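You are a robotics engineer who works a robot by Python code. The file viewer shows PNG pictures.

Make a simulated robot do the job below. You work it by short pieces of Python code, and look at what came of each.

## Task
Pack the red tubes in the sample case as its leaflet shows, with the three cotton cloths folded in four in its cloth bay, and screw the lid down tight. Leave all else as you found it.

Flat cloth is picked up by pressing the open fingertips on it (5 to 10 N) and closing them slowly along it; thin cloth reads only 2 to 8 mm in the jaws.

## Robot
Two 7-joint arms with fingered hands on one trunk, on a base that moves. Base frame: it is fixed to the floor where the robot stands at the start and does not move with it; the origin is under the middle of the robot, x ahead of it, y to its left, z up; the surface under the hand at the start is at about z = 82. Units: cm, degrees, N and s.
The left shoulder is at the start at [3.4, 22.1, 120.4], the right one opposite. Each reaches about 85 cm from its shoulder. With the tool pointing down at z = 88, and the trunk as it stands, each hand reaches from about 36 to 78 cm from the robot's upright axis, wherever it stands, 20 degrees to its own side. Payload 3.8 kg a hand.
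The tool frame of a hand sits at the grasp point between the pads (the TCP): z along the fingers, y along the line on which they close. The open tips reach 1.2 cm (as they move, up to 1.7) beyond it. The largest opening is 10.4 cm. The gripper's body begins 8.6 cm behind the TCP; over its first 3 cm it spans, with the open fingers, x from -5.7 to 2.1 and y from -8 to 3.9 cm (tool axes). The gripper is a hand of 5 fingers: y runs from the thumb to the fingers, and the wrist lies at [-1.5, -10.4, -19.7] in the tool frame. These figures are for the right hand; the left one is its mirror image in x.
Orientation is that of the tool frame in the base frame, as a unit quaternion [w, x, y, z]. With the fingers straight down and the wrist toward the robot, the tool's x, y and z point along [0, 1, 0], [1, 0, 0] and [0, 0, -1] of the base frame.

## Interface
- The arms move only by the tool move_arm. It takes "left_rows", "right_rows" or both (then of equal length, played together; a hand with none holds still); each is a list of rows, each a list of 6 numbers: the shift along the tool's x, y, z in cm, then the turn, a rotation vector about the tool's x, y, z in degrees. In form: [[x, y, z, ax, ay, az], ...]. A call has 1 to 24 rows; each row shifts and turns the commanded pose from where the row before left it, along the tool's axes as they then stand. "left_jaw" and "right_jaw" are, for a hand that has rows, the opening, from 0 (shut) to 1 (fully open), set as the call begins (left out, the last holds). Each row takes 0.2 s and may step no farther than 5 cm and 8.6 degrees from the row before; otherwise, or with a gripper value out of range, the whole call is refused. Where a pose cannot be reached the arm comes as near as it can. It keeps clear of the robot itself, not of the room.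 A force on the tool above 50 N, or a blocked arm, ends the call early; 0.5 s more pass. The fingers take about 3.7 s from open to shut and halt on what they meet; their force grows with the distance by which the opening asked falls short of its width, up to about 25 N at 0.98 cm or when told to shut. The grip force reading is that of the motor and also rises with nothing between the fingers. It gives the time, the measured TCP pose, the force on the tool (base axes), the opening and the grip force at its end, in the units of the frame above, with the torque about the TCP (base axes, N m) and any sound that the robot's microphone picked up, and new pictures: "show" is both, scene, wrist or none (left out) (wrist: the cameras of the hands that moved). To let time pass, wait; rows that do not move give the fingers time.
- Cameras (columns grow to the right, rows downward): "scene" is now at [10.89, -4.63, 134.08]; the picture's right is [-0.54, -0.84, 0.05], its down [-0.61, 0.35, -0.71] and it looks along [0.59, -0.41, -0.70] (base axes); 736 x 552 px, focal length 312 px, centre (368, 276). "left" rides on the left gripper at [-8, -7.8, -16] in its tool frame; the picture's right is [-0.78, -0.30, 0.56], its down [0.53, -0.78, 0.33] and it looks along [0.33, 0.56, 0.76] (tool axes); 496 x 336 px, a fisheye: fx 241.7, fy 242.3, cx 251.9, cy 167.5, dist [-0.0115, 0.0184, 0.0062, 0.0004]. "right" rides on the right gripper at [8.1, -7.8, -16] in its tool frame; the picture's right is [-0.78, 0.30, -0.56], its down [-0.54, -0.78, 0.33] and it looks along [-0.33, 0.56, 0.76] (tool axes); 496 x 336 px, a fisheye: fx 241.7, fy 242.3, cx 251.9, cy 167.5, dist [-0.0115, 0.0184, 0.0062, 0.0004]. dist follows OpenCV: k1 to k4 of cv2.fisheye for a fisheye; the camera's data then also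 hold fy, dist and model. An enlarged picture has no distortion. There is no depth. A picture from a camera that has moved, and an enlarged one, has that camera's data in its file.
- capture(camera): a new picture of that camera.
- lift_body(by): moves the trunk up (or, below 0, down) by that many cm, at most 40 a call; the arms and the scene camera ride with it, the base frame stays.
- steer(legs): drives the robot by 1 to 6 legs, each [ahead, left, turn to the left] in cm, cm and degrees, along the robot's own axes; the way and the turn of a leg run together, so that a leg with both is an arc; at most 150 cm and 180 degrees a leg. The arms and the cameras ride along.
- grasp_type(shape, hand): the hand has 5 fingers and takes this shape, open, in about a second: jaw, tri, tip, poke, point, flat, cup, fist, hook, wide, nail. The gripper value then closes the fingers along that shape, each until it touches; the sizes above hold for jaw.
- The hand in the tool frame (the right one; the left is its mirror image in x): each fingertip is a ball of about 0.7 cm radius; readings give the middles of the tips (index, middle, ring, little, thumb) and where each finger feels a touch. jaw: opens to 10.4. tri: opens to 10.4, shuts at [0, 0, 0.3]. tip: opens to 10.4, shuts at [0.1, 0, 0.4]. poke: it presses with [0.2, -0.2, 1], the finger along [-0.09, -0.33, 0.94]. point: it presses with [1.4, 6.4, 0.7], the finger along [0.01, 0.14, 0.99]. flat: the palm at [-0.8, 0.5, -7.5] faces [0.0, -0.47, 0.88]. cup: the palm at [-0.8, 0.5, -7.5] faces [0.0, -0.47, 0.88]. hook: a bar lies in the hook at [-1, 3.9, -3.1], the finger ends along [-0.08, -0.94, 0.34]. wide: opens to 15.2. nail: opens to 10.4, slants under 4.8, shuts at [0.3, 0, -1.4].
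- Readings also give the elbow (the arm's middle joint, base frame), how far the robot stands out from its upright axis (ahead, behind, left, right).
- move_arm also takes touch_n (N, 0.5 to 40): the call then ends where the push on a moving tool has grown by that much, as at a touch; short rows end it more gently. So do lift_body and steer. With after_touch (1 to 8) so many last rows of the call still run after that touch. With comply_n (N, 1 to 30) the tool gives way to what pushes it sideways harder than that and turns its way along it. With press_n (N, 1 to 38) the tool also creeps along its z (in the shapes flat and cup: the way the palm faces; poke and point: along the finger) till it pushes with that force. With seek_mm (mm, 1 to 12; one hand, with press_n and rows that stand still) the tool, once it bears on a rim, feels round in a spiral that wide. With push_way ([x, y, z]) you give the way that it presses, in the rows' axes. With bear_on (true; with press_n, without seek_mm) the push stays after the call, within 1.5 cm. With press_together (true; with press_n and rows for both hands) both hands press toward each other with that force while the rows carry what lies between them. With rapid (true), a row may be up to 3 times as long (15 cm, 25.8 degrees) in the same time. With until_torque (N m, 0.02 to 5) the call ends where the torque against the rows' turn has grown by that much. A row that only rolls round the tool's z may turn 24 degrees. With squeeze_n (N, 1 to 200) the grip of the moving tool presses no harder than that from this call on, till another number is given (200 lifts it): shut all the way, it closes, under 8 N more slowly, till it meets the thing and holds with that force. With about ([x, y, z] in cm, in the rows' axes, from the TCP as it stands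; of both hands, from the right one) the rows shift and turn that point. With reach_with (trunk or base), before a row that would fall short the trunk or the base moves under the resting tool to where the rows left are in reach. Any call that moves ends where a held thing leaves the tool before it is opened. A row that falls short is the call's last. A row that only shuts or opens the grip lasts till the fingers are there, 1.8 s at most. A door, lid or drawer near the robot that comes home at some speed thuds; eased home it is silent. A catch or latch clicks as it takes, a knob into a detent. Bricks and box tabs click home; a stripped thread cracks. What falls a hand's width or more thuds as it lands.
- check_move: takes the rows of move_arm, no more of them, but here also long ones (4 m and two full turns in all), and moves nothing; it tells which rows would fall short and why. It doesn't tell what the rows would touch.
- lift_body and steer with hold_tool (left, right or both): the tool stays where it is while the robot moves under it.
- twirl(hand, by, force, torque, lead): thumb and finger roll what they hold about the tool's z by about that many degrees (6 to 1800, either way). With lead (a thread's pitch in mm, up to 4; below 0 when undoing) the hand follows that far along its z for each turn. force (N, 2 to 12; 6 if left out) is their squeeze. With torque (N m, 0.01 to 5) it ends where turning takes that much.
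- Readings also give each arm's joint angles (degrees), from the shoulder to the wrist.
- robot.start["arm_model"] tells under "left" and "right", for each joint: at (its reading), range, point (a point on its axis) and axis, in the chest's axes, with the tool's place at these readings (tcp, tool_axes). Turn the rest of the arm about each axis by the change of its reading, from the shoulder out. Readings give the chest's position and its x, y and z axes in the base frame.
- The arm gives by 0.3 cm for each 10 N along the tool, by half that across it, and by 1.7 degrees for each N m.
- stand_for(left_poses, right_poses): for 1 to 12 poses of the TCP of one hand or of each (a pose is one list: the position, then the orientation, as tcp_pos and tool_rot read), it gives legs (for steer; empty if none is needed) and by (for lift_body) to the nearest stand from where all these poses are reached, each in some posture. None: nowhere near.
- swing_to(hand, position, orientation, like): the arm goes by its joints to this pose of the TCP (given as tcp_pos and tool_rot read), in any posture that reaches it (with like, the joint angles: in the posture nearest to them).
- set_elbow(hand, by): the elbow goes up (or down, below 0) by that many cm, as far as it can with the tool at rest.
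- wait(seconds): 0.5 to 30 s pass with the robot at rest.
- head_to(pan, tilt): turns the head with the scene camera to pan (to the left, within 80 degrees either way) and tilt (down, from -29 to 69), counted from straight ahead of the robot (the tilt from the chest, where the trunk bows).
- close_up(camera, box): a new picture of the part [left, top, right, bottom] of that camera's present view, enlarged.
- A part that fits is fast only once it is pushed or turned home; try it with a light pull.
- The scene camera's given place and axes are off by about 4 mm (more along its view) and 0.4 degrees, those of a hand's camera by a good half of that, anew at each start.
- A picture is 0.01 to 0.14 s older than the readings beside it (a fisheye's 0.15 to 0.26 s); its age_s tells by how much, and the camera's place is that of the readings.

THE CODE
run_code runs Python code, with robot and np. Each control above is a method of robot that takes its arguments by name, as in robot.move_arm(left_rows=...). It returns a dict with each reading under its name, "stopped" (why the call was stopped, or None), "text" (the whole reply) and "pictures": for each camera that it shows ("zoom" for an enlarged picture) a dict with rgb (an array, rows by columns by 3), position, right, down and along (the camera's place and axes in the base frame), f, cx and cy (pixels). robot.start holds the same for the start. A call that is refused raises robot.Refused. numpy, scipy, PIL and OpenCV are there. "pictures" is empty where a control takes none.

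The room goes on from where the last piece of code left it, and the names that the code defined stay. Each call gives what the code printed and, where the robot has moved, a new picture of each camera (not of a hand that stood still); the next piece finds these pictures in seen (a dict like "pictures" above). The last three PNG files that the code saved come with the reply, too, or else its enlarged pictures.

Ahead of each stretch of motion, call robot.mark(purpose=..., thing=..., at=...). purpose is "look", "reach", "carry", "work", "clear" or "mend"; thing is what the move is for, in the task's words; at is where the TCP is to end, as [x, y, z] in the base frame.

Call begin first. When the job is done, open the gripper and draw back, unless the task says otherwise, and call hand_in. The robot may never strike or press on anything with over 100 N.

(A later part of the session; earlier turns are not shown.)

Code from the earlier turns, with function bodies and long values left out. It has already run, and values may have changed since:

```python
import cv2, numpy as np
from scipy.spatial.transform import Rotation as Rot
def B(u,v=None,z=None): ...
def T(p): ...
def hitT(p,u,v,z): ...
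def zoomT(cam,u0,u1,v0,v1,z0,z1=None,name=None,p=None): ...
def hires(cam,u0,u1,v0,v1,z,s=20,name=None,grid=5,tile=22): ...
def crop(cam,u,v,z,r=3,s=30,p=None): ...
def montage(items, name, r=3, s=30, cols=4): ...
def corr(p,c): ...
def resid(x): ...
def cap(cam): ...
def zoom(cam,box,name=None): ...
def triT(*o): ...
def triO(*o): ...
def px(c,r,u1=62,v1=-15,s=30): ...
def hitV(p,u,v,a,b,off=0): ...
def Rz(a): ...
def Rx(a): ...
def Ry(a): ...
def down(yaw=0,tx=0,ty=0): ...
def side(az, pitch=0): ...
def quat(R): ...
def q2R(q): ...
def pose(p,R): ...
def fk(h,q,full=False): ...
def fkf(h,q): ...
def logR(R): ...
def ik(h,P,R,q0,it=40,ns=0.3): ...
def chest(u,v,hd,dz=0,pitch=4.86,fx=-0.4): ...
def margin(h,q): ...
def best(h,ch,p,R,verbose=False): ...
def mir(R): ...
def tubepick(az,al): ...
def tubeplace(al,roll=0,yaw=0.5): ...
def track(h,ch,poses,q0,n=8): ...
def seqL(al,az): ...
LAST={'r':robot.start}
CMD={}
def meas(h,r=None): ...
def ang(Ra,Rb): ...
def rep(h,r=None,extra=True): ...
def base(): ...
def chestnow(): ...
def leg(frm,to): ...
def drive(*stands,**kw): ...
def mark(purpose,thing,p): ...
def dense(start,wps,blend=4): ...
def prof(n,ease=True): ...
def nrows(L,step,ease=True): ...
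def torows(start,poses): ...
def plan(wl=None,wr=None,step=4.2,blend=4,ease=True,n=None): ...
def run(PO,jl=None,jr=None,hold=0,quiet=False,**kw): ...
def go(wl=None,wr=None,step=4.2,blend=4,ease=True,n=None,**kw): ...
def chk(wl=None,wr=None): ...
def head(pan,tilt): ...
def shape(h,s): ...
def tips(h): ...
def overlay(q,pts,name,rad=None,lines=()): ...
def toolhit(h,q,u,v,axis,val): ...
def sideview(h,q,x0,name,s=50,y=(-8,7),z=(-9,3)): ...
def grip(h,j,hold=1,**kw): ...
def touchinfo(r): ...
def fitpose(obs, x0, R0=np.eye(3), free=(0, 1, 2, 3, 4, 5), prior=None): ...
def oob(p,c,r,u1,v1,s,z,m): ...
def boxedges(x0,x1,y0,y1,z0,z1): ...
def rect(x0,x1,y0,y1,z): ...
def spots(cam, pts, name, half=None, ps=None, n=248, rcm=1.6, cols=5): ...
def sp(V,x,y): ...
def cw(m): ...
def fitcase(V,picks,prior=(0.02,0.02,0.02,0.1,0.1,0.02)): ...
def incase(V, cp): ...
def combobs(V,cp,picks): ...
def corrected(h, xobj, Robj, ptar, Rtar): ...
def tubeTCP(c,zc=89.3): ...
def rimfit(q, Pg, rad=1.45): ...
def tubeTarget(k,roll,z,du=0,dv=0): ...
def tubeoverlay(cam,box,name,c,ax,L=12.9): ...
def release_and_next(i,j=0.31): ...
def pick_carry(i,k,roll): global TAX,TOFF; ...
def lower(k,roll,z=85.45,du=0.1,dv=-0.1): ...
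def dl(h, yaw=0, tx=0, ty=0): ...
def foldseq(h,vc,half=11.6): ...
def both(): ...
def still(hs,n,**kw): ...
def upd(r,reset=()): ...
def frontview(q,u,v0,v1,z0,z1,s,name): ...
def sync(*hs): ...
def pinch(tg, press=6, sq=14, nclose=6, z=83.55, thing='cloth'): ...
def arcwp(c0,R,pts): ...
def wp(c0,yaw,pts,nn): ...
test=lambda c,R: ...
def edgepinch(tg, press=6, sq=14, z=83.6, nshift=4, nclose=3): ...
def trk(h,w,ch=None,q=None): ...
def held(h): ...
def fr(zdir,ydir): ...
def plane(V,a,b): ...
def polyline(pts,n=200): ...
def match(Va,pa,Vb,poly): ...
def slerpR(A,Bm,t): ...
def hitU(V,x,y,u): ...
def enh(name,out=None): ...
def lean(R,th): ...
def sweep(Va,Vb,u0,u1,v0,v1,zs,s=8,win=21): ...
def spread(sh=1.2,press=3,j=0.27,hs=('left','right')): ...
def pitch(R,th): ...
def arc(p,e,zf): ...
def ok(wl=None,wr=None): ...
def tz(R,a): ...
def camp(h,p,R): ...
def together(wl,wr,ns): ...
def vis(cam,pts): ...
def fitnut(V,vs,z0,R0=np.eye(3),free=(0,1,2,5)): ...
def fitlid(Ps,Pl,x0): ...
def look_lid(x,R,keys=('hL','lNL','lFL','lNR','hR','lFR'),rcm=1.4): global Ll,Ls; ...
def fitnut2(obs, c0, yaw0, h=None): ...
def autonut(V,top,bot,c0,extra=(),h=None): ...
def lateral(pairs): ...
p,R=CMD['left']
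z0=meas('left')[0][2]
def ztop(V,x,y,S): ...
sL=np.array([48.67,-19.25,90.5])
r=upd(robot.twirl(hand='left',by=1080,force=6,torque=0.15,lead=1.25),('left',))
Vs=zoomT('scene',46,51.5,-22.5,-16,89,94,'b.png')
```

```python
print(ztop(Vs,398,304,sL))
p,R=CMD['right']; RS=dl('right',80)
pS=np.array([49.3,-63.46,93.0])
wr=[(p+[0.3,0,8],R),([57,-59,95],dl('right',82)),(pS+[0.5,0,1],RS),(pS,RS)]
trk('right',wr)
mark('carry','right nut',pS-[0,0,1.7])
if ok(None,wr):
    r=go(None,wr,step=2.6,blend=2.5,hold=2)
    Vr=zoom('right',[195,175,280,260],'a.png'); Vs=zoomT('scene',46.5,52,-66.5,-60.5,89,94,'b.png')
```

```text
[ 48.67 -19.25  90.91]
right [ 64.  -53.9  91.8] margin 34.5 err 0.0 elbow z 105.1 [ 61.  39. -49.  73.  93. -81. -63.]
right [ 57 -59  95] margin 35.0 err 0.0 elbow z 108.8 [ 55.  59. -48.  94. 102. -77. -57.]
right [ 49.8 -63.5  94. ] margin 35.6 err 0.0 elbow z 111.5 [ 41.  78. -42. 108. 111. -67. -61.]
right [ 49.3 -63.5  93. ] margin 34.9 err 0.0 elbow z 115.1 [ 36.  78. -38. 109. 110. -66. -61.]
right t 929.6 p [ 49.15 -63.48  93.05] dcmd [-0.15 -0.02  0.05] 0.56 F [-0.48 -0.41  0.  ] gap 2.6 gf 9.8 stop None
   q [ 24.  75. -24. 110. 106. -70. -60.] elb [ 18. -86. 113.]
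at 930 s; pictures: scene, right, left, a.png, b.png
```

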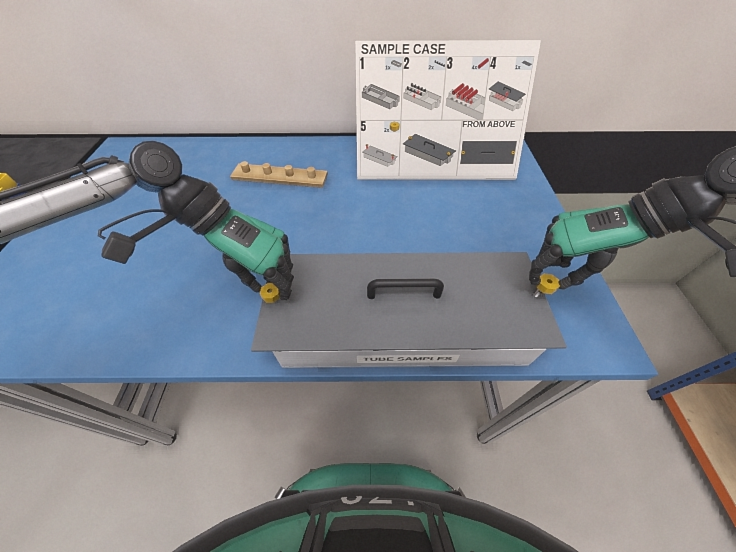

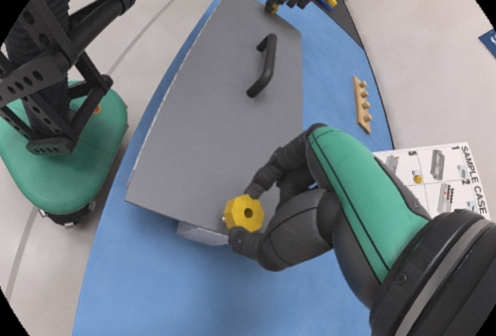

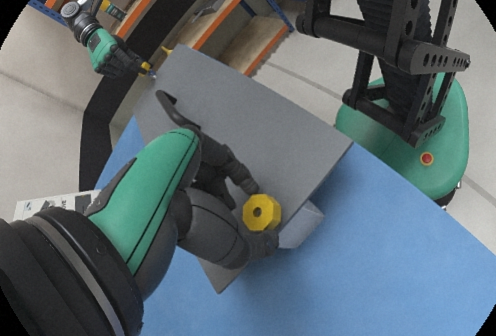

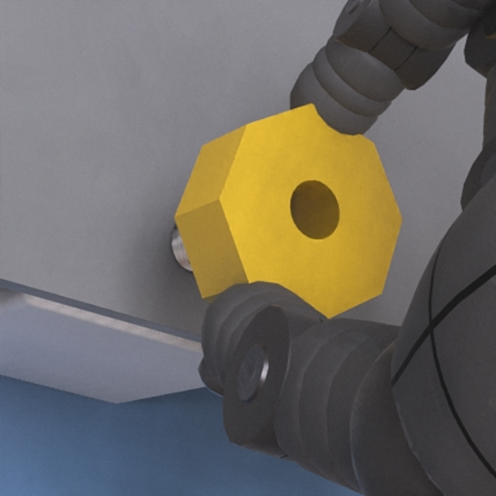

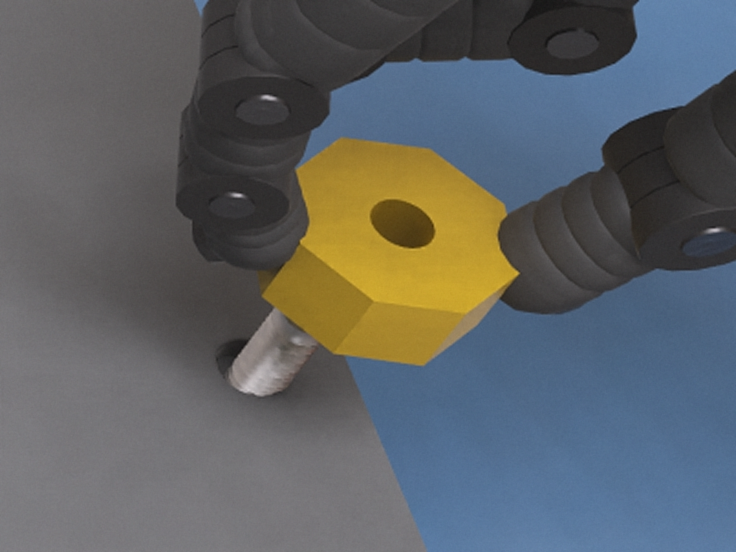

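```python
pr,Rr=meas('right')
c0px=(315,210)
y,Rn,e=autonut(Vr,[(312,103),(246,125),(219,199),(329,319),(382,293),(402,219),(375,141)],[(1,(203,145)),(2,(174,217))],pr+[0,0,0.3],h=1.28); print(y.round(2),e)
c0px=(402,223)
y2,Rn2,e=autonut(Vs,[(340,138),(430,149),(504,203),(519,273),(466,313),(373,302),(300,244),(296,169)],[(4,(424,366)),(5,(333,354)),(6,(262,295))],y[:3],h=1.28); print(y2.round(2),e)
off=lateral([(Vs,(402,223),(255,372),y[2],89.0),(Vr,(315,210),(190,248),y[2],89.0)]); print('nut - stud',off.round(2))
Vr2=zoom('right',[214,203,244,233],'a.png'); Vl=zoomT('left',46,53,-66,-61,89,94,'b.png')
```

```text
[ 49.18 -63.48  93.33  -1.7    1.19  13.19   1.5 ] 0.08049542001088117
[ 48.99 -63.5   93.33   0.39  -0.17  12.52   1.5 ] 0.09443639347430022
 az -44.0 stud [ 49.34 -63.36  89.  ] nut [ 48.99 -63.48  93.33] lat -0.323
 az 34.0 stud [ 49.4  -63.22  89.  ] nut [ 49.16 -63.51  93.33] lat -0.103
nut - stud [-0.2  -0.26]
at 930 s; pictures: a.png, b.png
```

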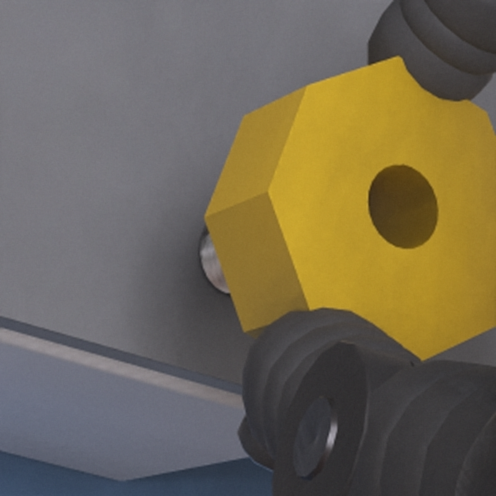

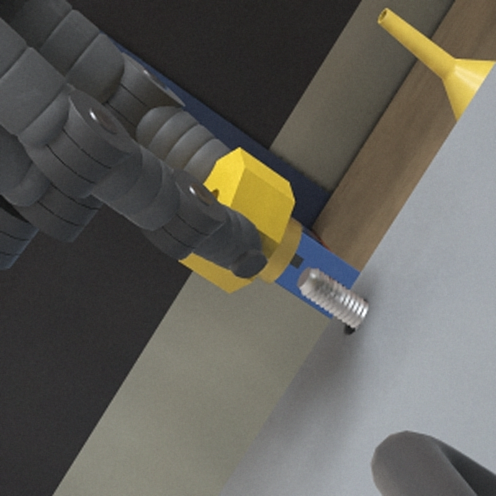

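```python
c0px=(315,210)
y,Rn,e=autonut(Vr,[(312,103),(246,125),(219,199),(329,319),(382,293),(402,219),(375,141)],[(1,(203,145)),(2,(174,217))],pr+[0,0,0.3]); print(y.round(2),e)
c0px=(402,223)
y2,Rn2,e=autonut(Vs,[(340,138),(430,149),(504,203),(519,273),(466,313),(373,302),(300,244),(296,169)],[(4,(424,366)),(5,(333,354)),(6,(262,295))],y[:3]); print(y2.round(2),e)
sR=np.array([49.32,-63.42,90.5])
for n,q in dict(collar=(287,256),studtop=(308,279),studbase=(358,316),octbot=((291+233)/2,(186+293)/2)).items():
    c=T(Vl['position']); d=hitT(Vl,*q,85)-c; P=c+d*(sR[1]-0.15-c[1])/d[1]; print(n,P.round(2))
Vl2=zoomT('left',47.5,51.2,-64.5,-62.5,89.3,93.3,'b.png')
S=hitT(Vr2,228,260,89.0); print(S)
```

```text
[ 49.17 -63.49  93.36  -1.93   1.31  13.2    1.26] 0.07732035822811589
[ 49.12 -63.63  93.15   0.14  -0.29  12.5    1.31] 0.08998758234104898
collar [ 48.98 -63.57  91.05]
studtop [ 49.16 -63.57  90.37]
studbase [ 49.22 -63.57  88.9 ]
octbot [ 48.99 -63.57  91.72]
[ 49.42 -63.2   89.  ]
at 930 s; pictures: b.png
```

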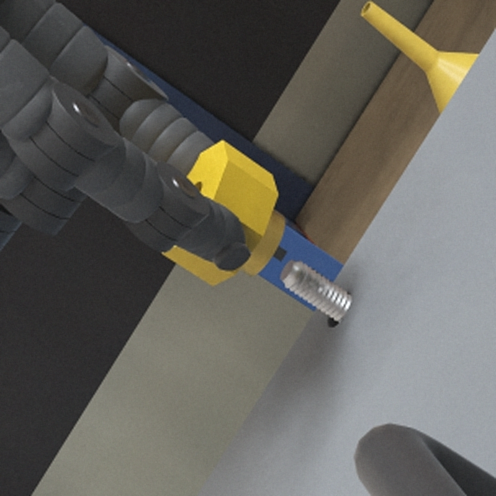

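```python
p,R=CMD['right']; R1=Rot.from_rotvec(np.radians([0.7,-0.4,0])).as_matrix()@R
r=go(None,[(p+[0.18,0.27,-0.4],R1)],n=3,hold=2)
Vs=zoomT('scene',46.5,52,-66.5,-60.5,89,94,'a.png'); Vl=zoomT('left',47.5,51.2,-64.5,-62.5,89.3,93.3,'b.png')
```

```text
right t 930.7 p [ 49.31 -63.22  92.64] dcmd [-0.17 -0.03  0.04] 0.57 F [-0.63 -0.58 -0.2 ] gap 2.6 gf 9.6 stop None
   q [ 23.  74. -24. 109. 107. -69. -60.] elb [ 18. -86. 113.]
at 931 s; pictures: scene, right, a.png, b.png
```

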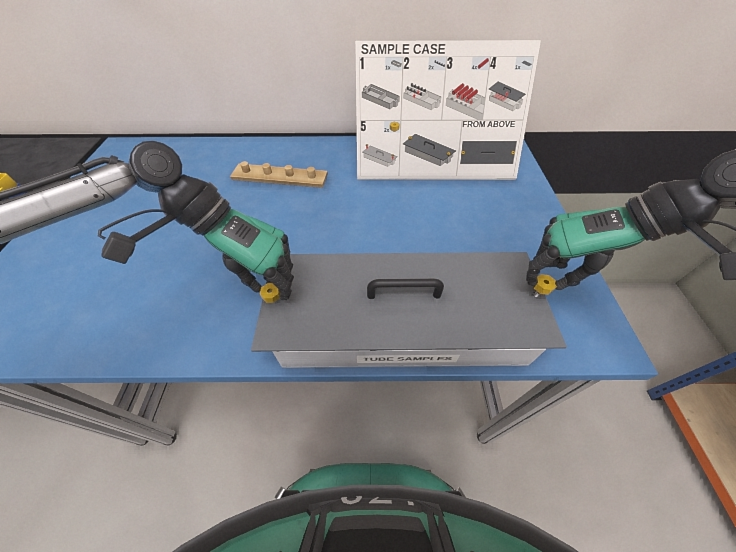

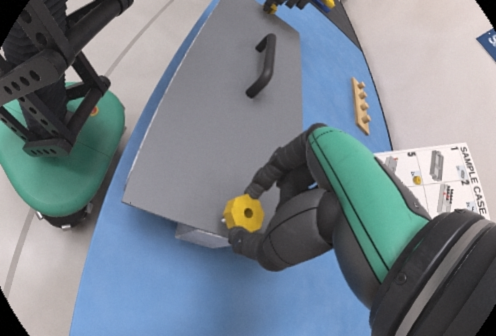

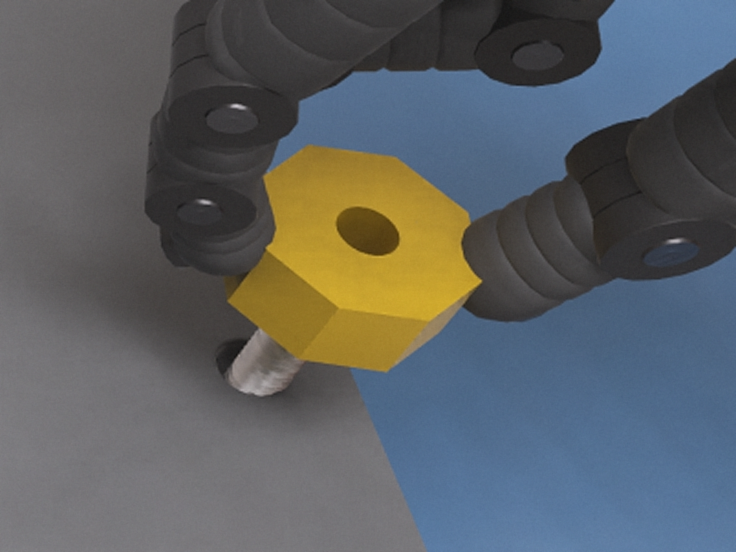

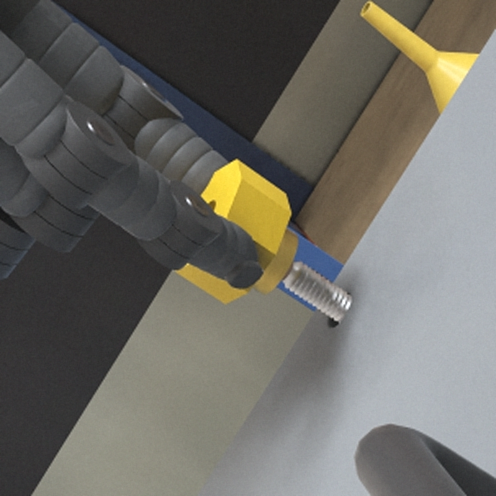

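```python
off=lateral([(Vs,(367,231),(255,372),92.6,89.0)]); print(off.round(2))
for n,q in dict(collar=(283,263),studtop=(291,272)).items():
    c=T(Vl['position']); d=hitT(Vl,*q,85)-c; P=c+d*(sR[1]-c[1])/d[1]; print(n,P.round(2))
if np.linalg.norm(off)<0.15:
    mark('work','right nut',[49.45,-63.2,90.9])
    p,R=CMD['right']; p=p-np.r_[off*0.7,0]; z0=meas('right')[0][2]
    r=run({'right':[(p-[0,0,z],R) for z in np.arange(0.1,1.65,0.11)]},touch_n=2.5)
    print('down',z0-meas('right')[0][2],r['right_moment'],np.array(r['right_fingertips'])[[0,4]].tolist())
    Vs=zoomT('scene',46.5,52,-66.5,-60.5,89,94,'a.png'); Vl=zoomT('left',47.5,51.2,-64.5,-62.5,89.3,93.3,'b.png'); Vr=zoom('right',[195,175,280,260],'c.png')
```

```text
az -44.0 stud [ 49.34 -63.36  89.  ] nut [ 49.38 -63.45  92.6 ] lat -0.031
[-0.02 -0.02]
collar [ 49.09 -63.42  90.68]
studtop [ 49.16 -63.42  90.41]
TEXT: ["right joints allow a turn about the tool's z of: [140.0, -140.0]", "stopped in row 13 (right hand): the force on the tool changed by as much as was asked; the commanded pose now lies on the row's line, as far along as the tool got"]
right t 933.8 p [ 49.34 -63.2   91.42] dcmd [0. 0. 0.] 0.0 F [-1.43 -1.   -1.2 ] gap 2.58 gf 9.8 stop stopped in row 13 (right hand): the force on the tool changed by as much as was asked; the commanded pose now lies on the row's line, as far along as the tool got
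   q [ 23.  73. -25. 109. 106. -68. -61.] elb [ 18. -85. 112.]
down 1.2199999999999989 [0.01, -0.11, -0.04] [[0.03, 1.88, 0.41], [0.0, -2.01, 0.3]]
at 934 s; pictures: scene, right, a.png, b.png, c.png
```

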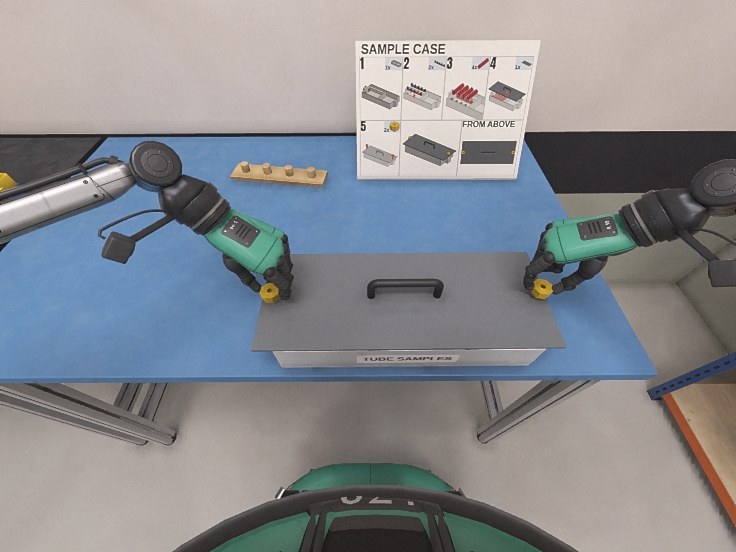

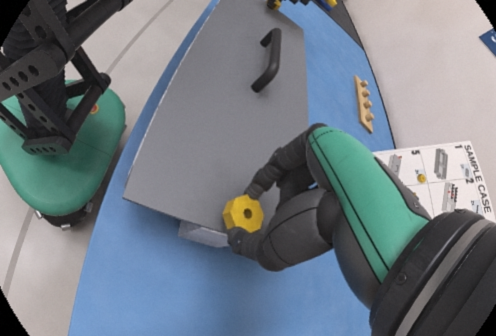

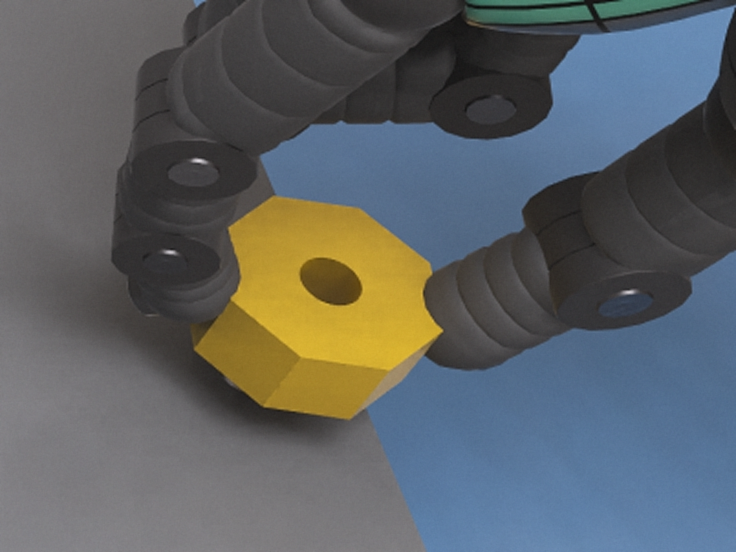

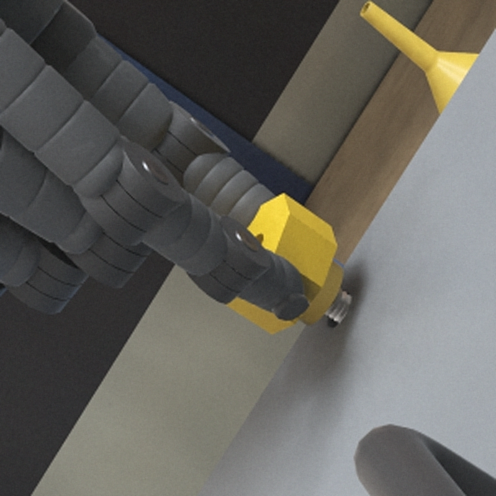

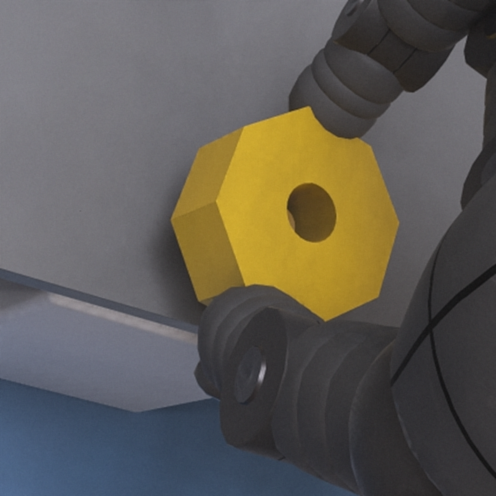

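```python
sR=np.array([49.34,-63.38,90.5]); print(ztop(Vs,331,281,sR))
def tw(h,by,**kw):
    r=upd(robot.twirl(hand=h,by=by,**kw),(h,))
    print([l for l in r['text'].split('\n') if l.startswith(('time','fingers','strokes','stopped','sound','heard',h+'_moment',h+'_fingertips')) or not l.startswith(('right','left','chest','trunk','robot','stands','head'))]); rep(h); return r
r=tw('right',360,force=6,torque=0.15,lead=1.25)
Vs=zoomT('scene',46.5,52,-66.5,-60.5,89,94,'a.png'); Vl=zoomT('left',47.5,51.2,-64.5,-62.5,89.3,93.3,'b.png'); Vr=zoom('right',[195,175,280,260],'c.png')
```

```text
[ 49.3  -63.42  91.45]
['time_s: 954.3', 'right_moment: [0.01, -0.12, -0.04]', 'right_fingertips: [[0.82, 2.21, 0.41], [-0.91, -0.36, -5.15], [-2.48, -0.63, -5.86], [-3.68, -0.72, -6.54], [-0.7, -2.29, 0.33]]', 'fingers rolled: 362.0', 'strokes: 10']
right t 954.3 p [ 49.36 -63.14  91.29] dcmd [0. 0. 0.] 0.0 F [-0.67 -0.48  0.2 ] gap 2.9 gf 0.2 stop None
   q [ 22.  73. -25. 109. 105. -68. -61.] elb [ 18. -85. 112.]
at 954 s; pictures: scene, right, a.png, b.png, c.png
```

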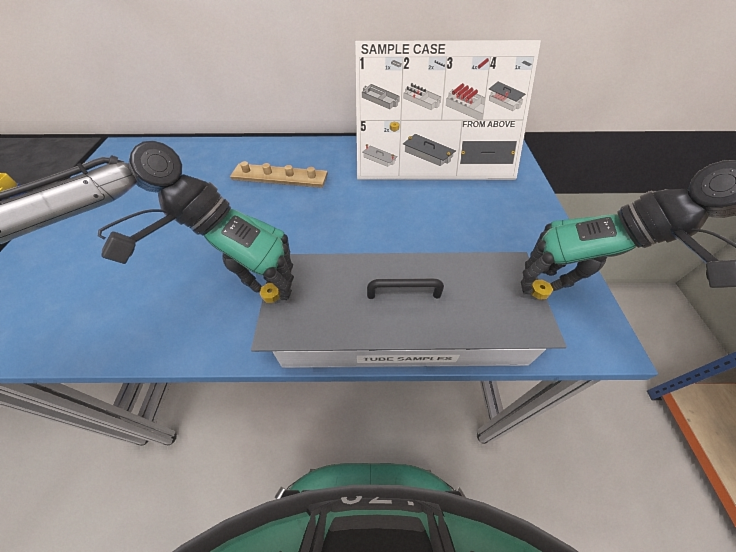

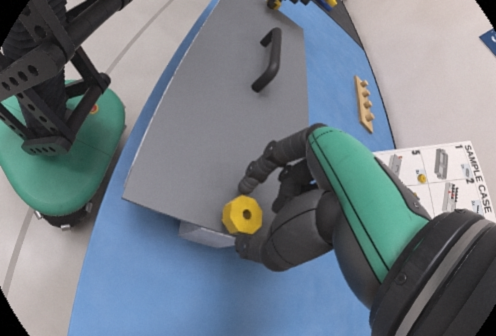

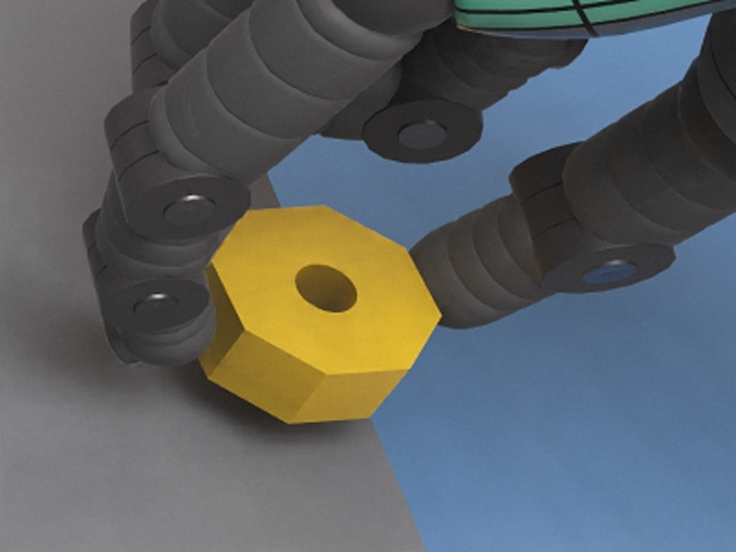

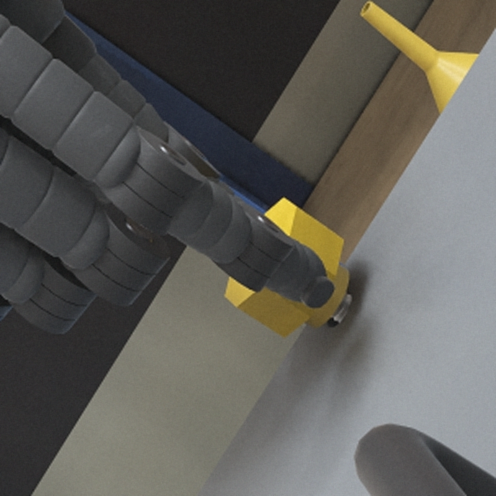

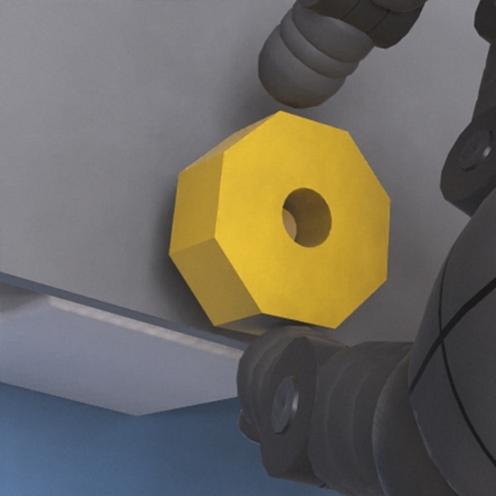

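```python
print(ztop(Vs,326,288,sR))
p,R=CMD['right']; go(None,[(p-[0,0,0.22],R)],n=1,quiet=True)
r=tw('right',1080,force=6,torque=0.15,lead=1.25)
Vs=zoomT('scene',46.5,52,-66.5,-60.5,89,94,'a.png'); Vl=zoomT('left',47.5,51.2,-64.5,-62.5,89.3,93.3,'b.png'); Vr=zoom('right',[195,175,280,260],'c.png')
```

```text
[ 49.3  -63.42  91.28]
['time_s: 1022.8', 'right_moment: [0.03, -0.14, -0.01]', 'right_fingertips: [[-0.08, 2.56, 0.37], [-0.92, -0.37, -4.86], [-2.52, -0.59, -5.53], [-3.63, -0.88, -6.29], [-0.03, -2.75, 0.32]]', 'fingers rolled: 986.0', 'strokes: 28', 'stopped: the twist at the wrist rose to the torque asked for']
right t 1022.8 p [ 49.37 -63.18  90.71] dcmd [0. 0. 0.] 0.0 F [-0.76 -0.52 -0.2 ] gap 3.75 gf 0.0 stop the twist at the wrist rose to the torque asked for
   q [ 11.  90. -24. 122.  93. -38. -20.] elb [ 15. -87. 119.]
at 1023 s; pictures: scene, right, a.png, b.png, c.png
```

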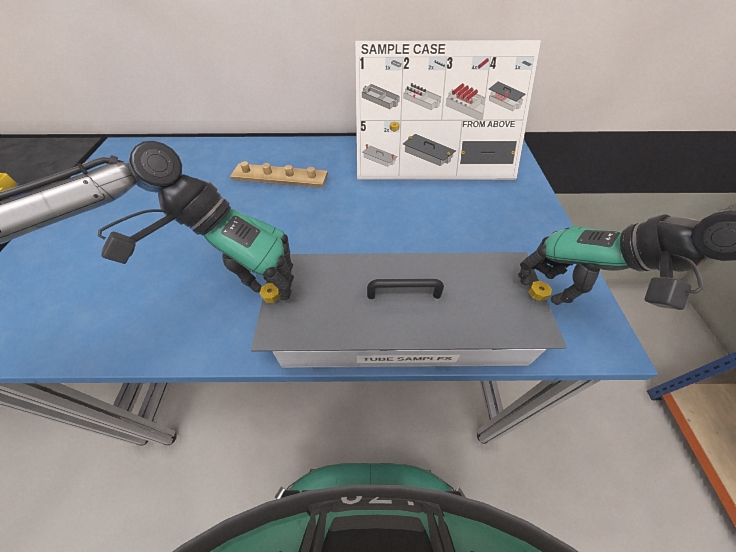

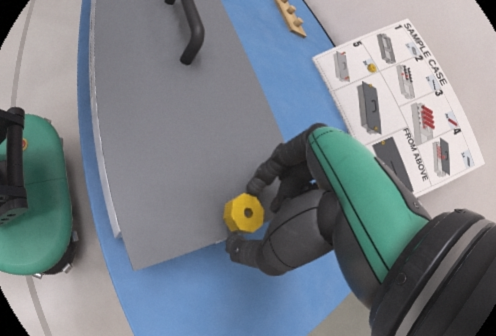

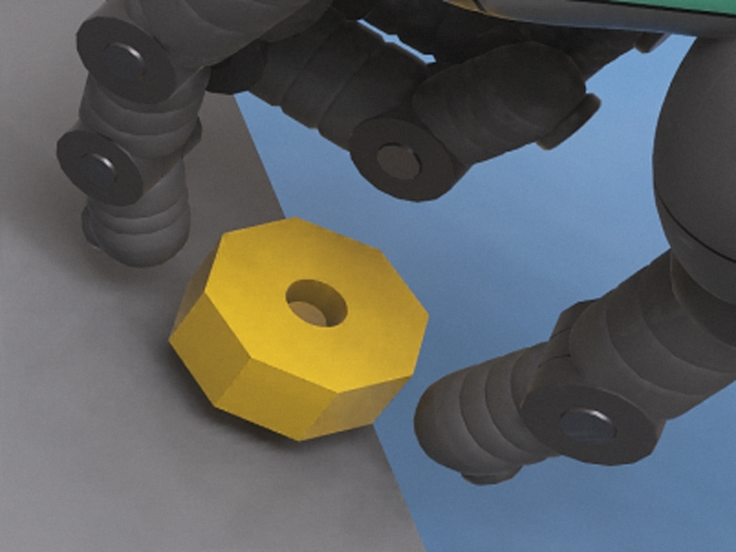

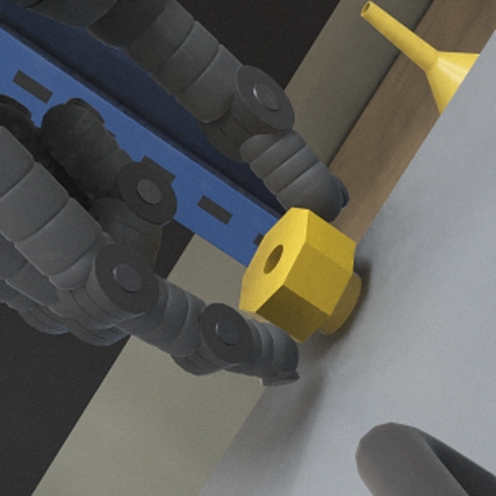

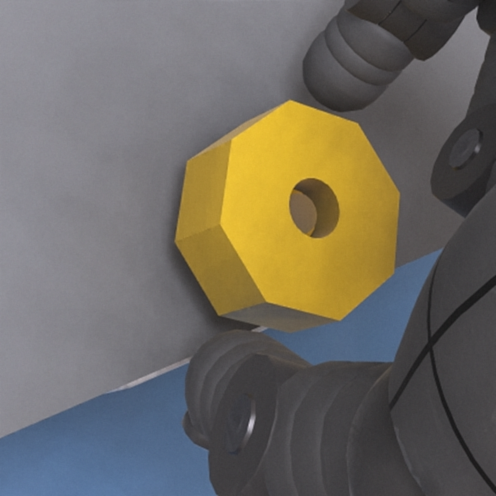

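```python
print(ztop(Vs,316,303,sR))
pr,Rr=meas('right'); pl,Rl=meas('left')
xR,_,e=fitnut(Vr,[(291,99),(357,122),(400,193),(394,273),(341,319),(267,301),(220,226),(232,140)],pr[2]+0.3); print('right nut',xR.round(2),round(e,3),'tcp',pr.round(2),'y dir',np.degrees(np.arctan2(Rr[1,1],Rr[0,1])).round(1),'z axis',Rr[:,2].round(3))
Vl=zoom('left',[225,175,305,255],'a.png'); VsL=zoomT('scene',46,51.5,-22.5,-16,89,94,'b.png')
print('left tcp',pl.round(2),'y dir',np.degrees(np.arctan2(Rl[1,1],Rl[0,1])).round(1),'z axis',Rl[:,2].round(3))
print([l for l in LAST['r']['text'].split('\n') if 'allow' in l or 'sound' in l])
```

```text
[ 49.29 -63.43  90.91]
right nut [ 49.32 -63.2   91.03   0.     0.    -6.91] 0.021 tcp [ 49.37 -63.18  90.71] y dir 46.4 z axis [ 0.01  0.01 -1.  ]
left tcp [ 48.62 -19.14  90.94] y dir -108.4 z axis [ 0.03 -0.   -1.  ]
[]
at 1023 s; pictures: a.png, b.png
```

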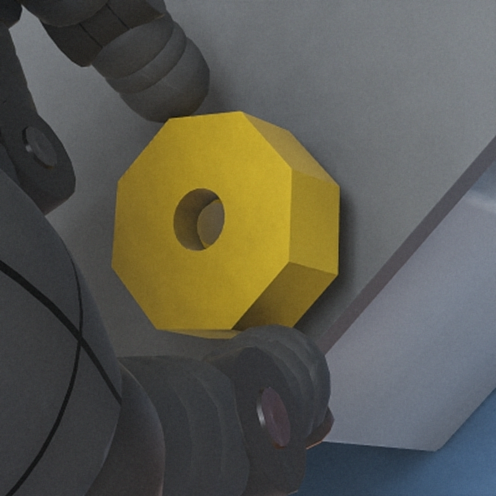

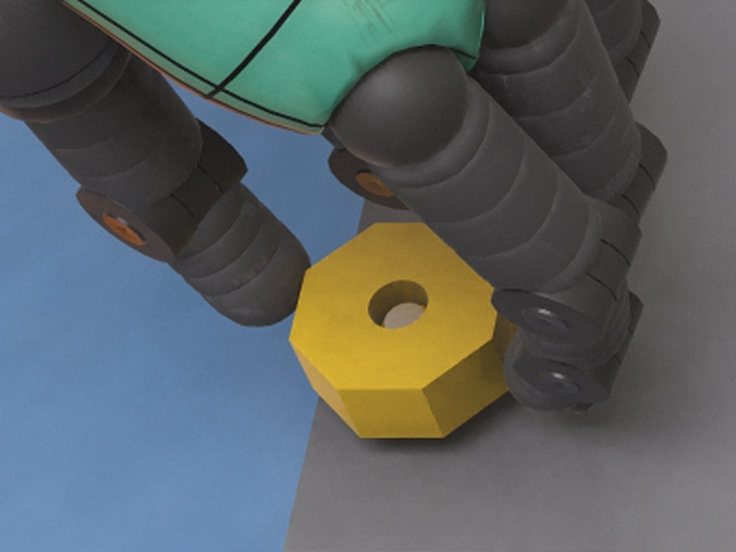

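```python
xL,_,e=fitnut(Vl,[(169,118),(243,111),(291,168),(289,263),(233,329),(157,329),(112,267),(118,182)],pl[2]); print('left nut',xL.round(2),round(e,3))
def nearest(a0,cur): return cur+((a0+22.5-cur+22.5)%45-22.5)
aR=nearest(xR[5],46.4+8); aL=nearest(xL[5],-108.4+8); print(aR,aL)
RTr=dl('right',aR); RTl=dl('left',-aL)
pTr=np.r_[xR[:2]+[0.1,0],xR[2]-0.72+0.38]; pTl=np.r_[xL[:2]+[0.08,0.08],xL[2]-0.72+0.38]
mark('work','right nut',pTr)
if ok([(pTl,RTl)],[(pTr,RTr)]):
    r=go([(pTl,RTl)],[(pTr,RTr)],n=4,jl=0.37,jr=0.37,quiet=True)
    r=still(['right'],5,jr=0,squeeze_n=200); m0=r['right_moment']; print(m0,np.array(r['right_fingertips'])[[0,4]].tolist())
    r=upd(robot.move_arm(right_rows=[[0,0,0,0,0,3]]*12,until_torque=0.4),('right',))
    print([l for l in r['text'].split('\n') if l.startswith(('right_moment','right_fingertips','right_force','right_finger')) or not l.startswith(('right','left','chest','trunk','robot','stands','head'))])
    pr,Rr=meas('right'); print('hand turned',(aR-np.degrees(np.arctan2(Rr[1,1],Rr[0,1]))).round(1))
    Vs=zoomT('scene',46.5,52,-66.5,-60.5,89,94,'a.png'); Vr=zoom('right',[195,175,280,260],'b.png')
```

```text
left nut [ 48.48 -18.95  91.09   0.     0.   -21.73] 0.025
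60.58921503395077 -89.22826954344842
right t 1026.1 p [ 49.43 -63.21  90.66] dcmd [ 0.01 -0.01 -0.03] 0.32 F [-0.06 -1.75  0.3 ] gap 2.23 gf 25.3 stop None
   q [ 14.  82. -23. 116. 100. -51. -41.] elb [ 16. -87. 116.]
[0.03, -0.14, -0.07] [[0.08, 1.8, 0.41], [-0.05, -1.99, 0.27]]
['time_s: 1029.2', 'right_force: [-2.0, -0.6, 0.4]', 'right_moment: [0.02, -0.09, 0.4]', 'right_finger_gap: 2.08', 'right_finger_force: 25.0', 'right_fingertips: [[0.01, 1.68, 0.37], [-0.86, -0.19, -5.93], [-2.55, -0.5, -6.63], [-3.68, -0.47, -6.97], [-0.38, -1.94, 0.25]]', 'stopped in row 9 (right hand): the torque grew by the amount asked; the commanded pose is now the measured one']
hand turned 22.5
at 1029 s; pictures: scene, right, left, a.png, b.png
```

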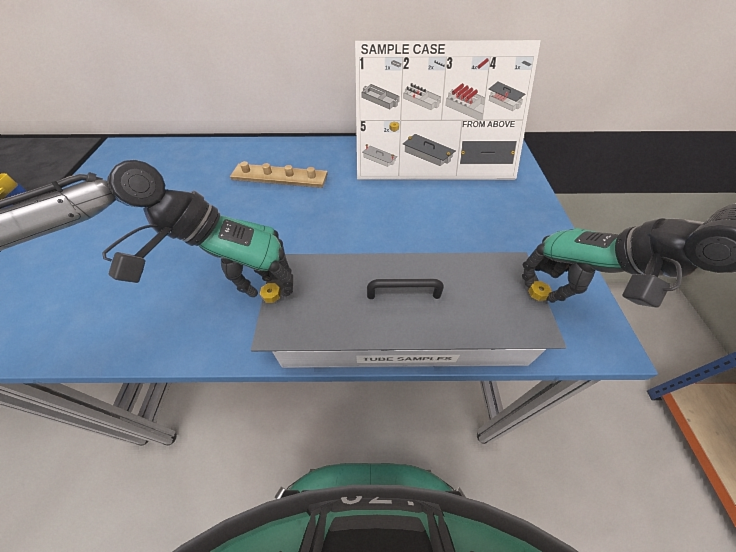

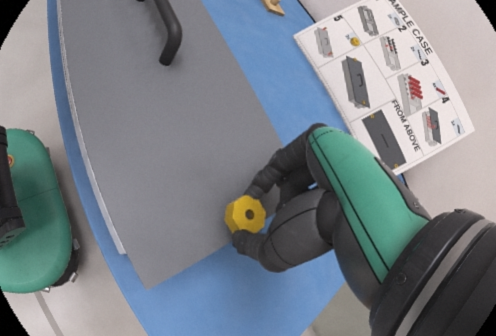

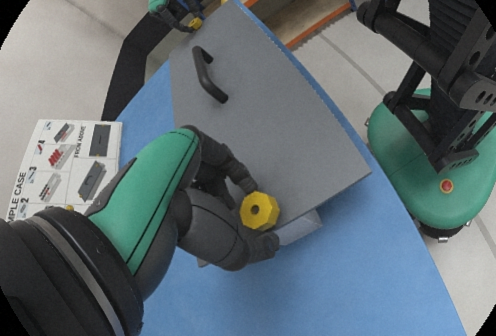

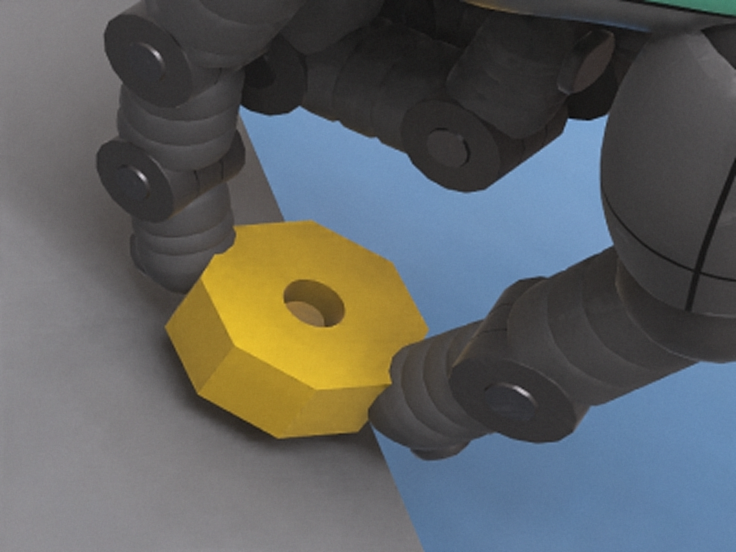

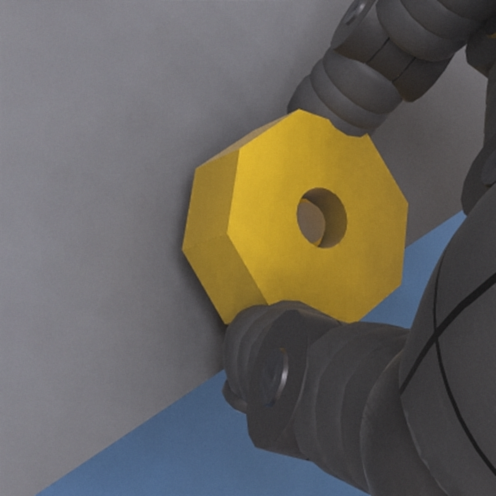

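```python
x1,_,e=fitnut(Vr,[(299,109),(366,133),(408,205),(402,281),(227,234),(240,148)],xR[2]); print('nut turned',(xR[5]-x1[5]).round(1))
r=upd(robot.move_arm(right_rows=[[0,0,0,0,0,2]]*9,until_torque=0.15),('right',))
print([l for l in r['text'].split('\n') if l.startswith(('right_moment','right_fingertips','right_force','right_finger')) or not l.startswith(('right','left','chest','trunk','robot','stands','head'))])
pr,Rr=meas('right'); print('hand turned',(aR-np.degrees(np.arctan2(Rr[1,1],Rr[0,1]))).round(1))
Vs=zoomT('scene',46.5,52,-66.5,-60.5,89,94,'a.png'); Vr=zoom('right',[195,175,280,260],'b.png')
```

```text
nut turned -13.2
['time_s: 1031.4', 'right_force: [-1.1, -2.0, 1.2]', 'right_moment: [0.03, -0.14, 0.49]', 'right_finger_gap: 2.02', 'right_finger_force: 25.2', 'right_fingertips: [[-0.04, 1.73, 0.38], [-0.86, -0.19, -5.93], [-2.55, -0.5, -6.63], [-3.68, -0.47, -6.97], [-0.28, -1.97, 0.26]]', 'stopped in row 7 (right hand): the torque grew by the amount asked; the commanded pose is now the measured one']
hand turned 32.9
at 1031 s; pictures: scene, right, a.png, b.png
```

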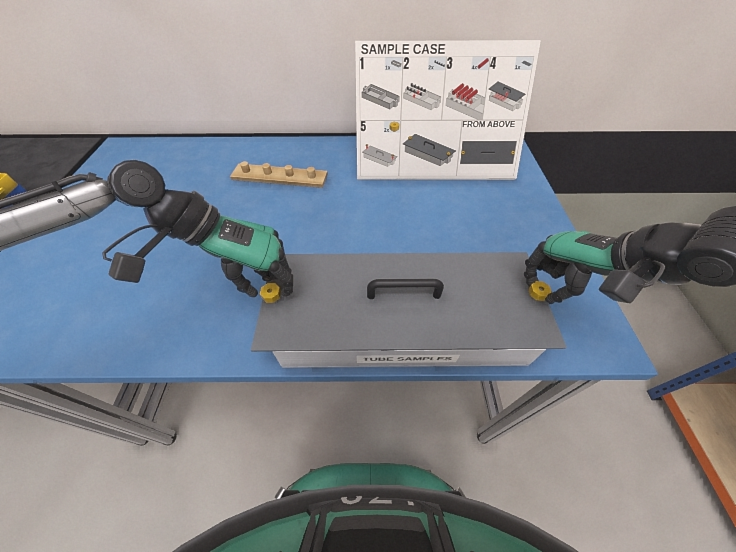

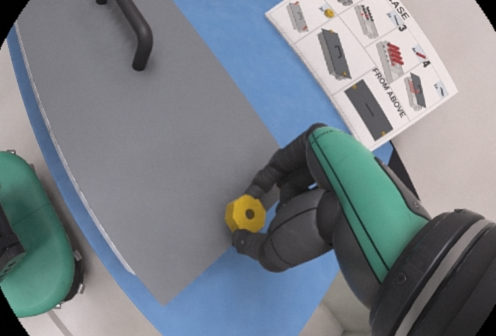

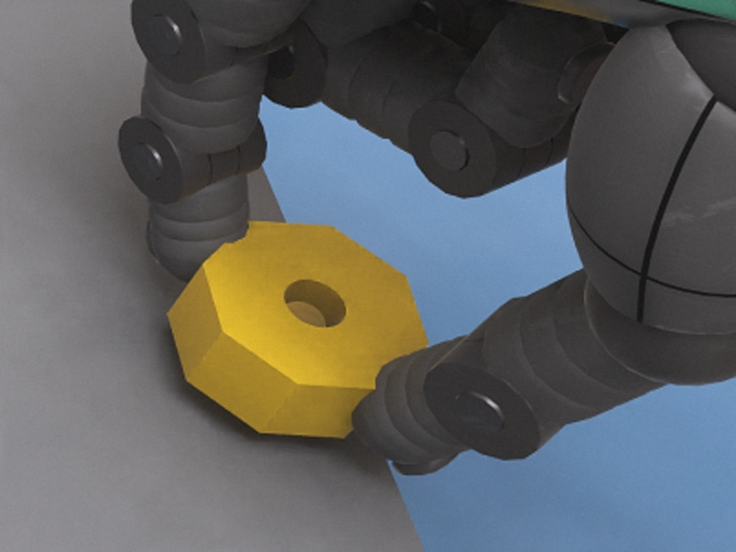

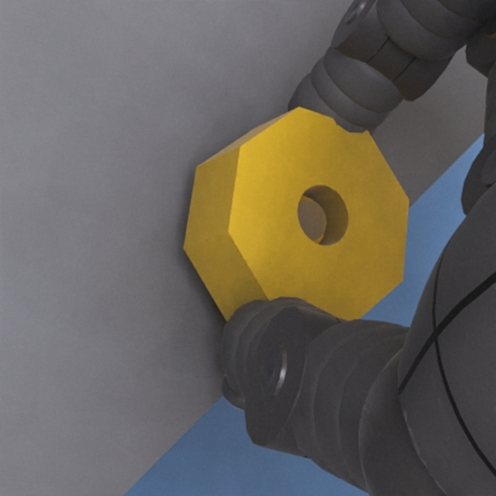

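```python
r=upd(robot.move_arm(right_rows=[[0,0,0,0,0,2]]*11,until_torque=0.22),('right',))
print([l for l in r['text'].split('\n') if l.startswith(('right_moment','right_fingertips','right_force','right_finger')) or not l.startswith(('right','left','chest','trunk','robot','stands','head'))])
pr,Rr=meas('right'); print('hand turned',(aR-np.degrees(np.arctan2(Rr[1,1],Rr[0,1]))).round(1))
Vs=zoomT('scene',46.5,52,-66.5,-60.5,89,94,'a.png'); Vr=zoom('right',[195,175,280,260],'b.png')
```

```text
['time_s: 1035.7', 'right_force: [-0.3, -0.2, 0.9]', 'right_moment: [0.04, -0.15, 0.62]', 'right_finger_gap: 1.98', 'right_finger_force: 24.6', 'right_fingertips: [[-0.04, 1.73, 0.38], [-0.86, -0.19, -5.93], [-2.55, -0.5, -6.63], [-3.68, -0.47, -6.97], [-0.53, -1.94, 0.23]]', 'stopped in row 10 (right hand): the torque grew by the amount asked; the commanded pose is now the measured one']
hand turned 49.2
at 1036 s; pictures: scene, right, a.png, b.png
```

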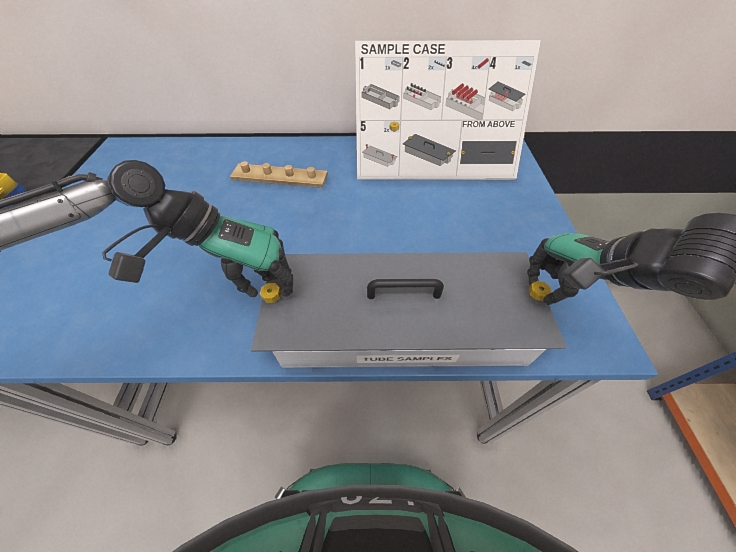

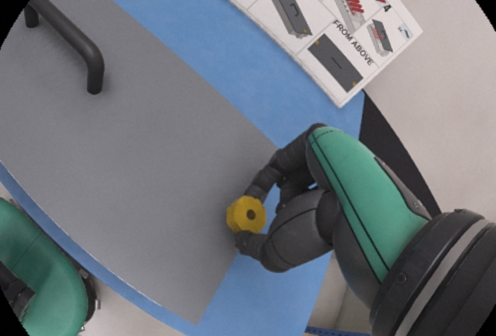

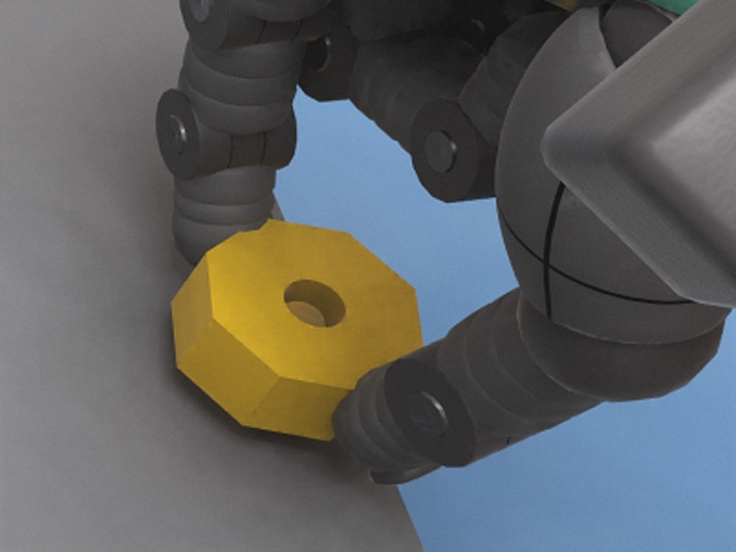

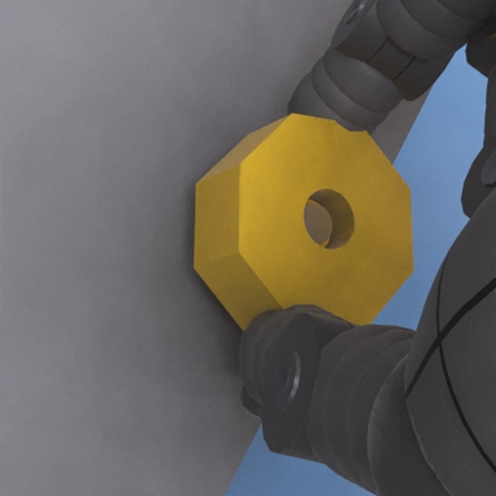

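```python
mark('clear','right nut',[44,-66,102])
p,R=CMD['right']
r=run({'right':[(p,Rz(3)@R),(p,Rz(6)@R),(p,Rz(6)@R)]},jr=0.45,quiet=True)
wr=[(p+[0,0,5],Rz(8)@R),([44,-66,102],dl('right',30))]
if ok(None,wr): r=go(None,wr,step=3,blend=2,quiet=True)
mark('work','left nut',pTl)
VsL0=zoomT('scene',46,51.5,-22.5,-16,89,94,'a.png')
r=still(['left'],5,jl=0,squeeze_n=200); print(r['left_moment'],np.array(r['left_fingertips'])[[0,4]].tolist())
print(robot.check_move(left_rows=[[0,0,0,0,0,8]]*9)['text'].split('\n')[0])
r=upd(robot.move_arm(left_rows=[[0,0,0,0,0,2.5]]*24,until_torque=0.68),('left',))
print([l for l in r['text'].split('\n') if l.startswith(('left_moment','left_fingertips','left_force','left_finger')) or not l.startswith(('right','left','chest','trunk','robot','stands','head'))])
pl,Rl=meas('left'); print('hand turned',(aL-np.degrees(np.arctan2(Rl[1,1],Rl[0,1]))).round(1))
VsL=zoomT('scene',46,51.5,-22.5,-16,89,94,'b.png'); Vl=zoom('left',[225,175,305,255],'c.png')
```

```text
left t 1040.9 p [ 48.6  -18.92  90.73] dcmd [ 0.05 -0.05 -0.02] 0.29 F [1.41 1.32 0.4 ] gap 2.45 gf 24.8 stop None
   q [ 66.  67. -74. 112. 106. -59. -54.] elb [ 25.  12. 114.]
[-0.02, 0.09, -0.07] [[-0.13, 2.01, 0.43], [0.0, -1.7, 0.35]]
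every row is in reach
['time_s: 1048.7', 'left_force: [-2.0, 9.5, 0.2]', 'left_moment: [0.09, -0.01, 0.32]', 'left_finger_gap: 2.4', 'left_finger_force: 25.4', 'left_fingertips: [[-0.16, 1.71, 0.27], [0.94, -0.26, -5.91], [2.53, -0.35, -6.64], [3.7, -0.41, -7.0], [0.0, -1.7, 0.21]]']
hand turned 59.3
at 1049 s; pictures: scene, right, left, a.png, b.png, c.png
```

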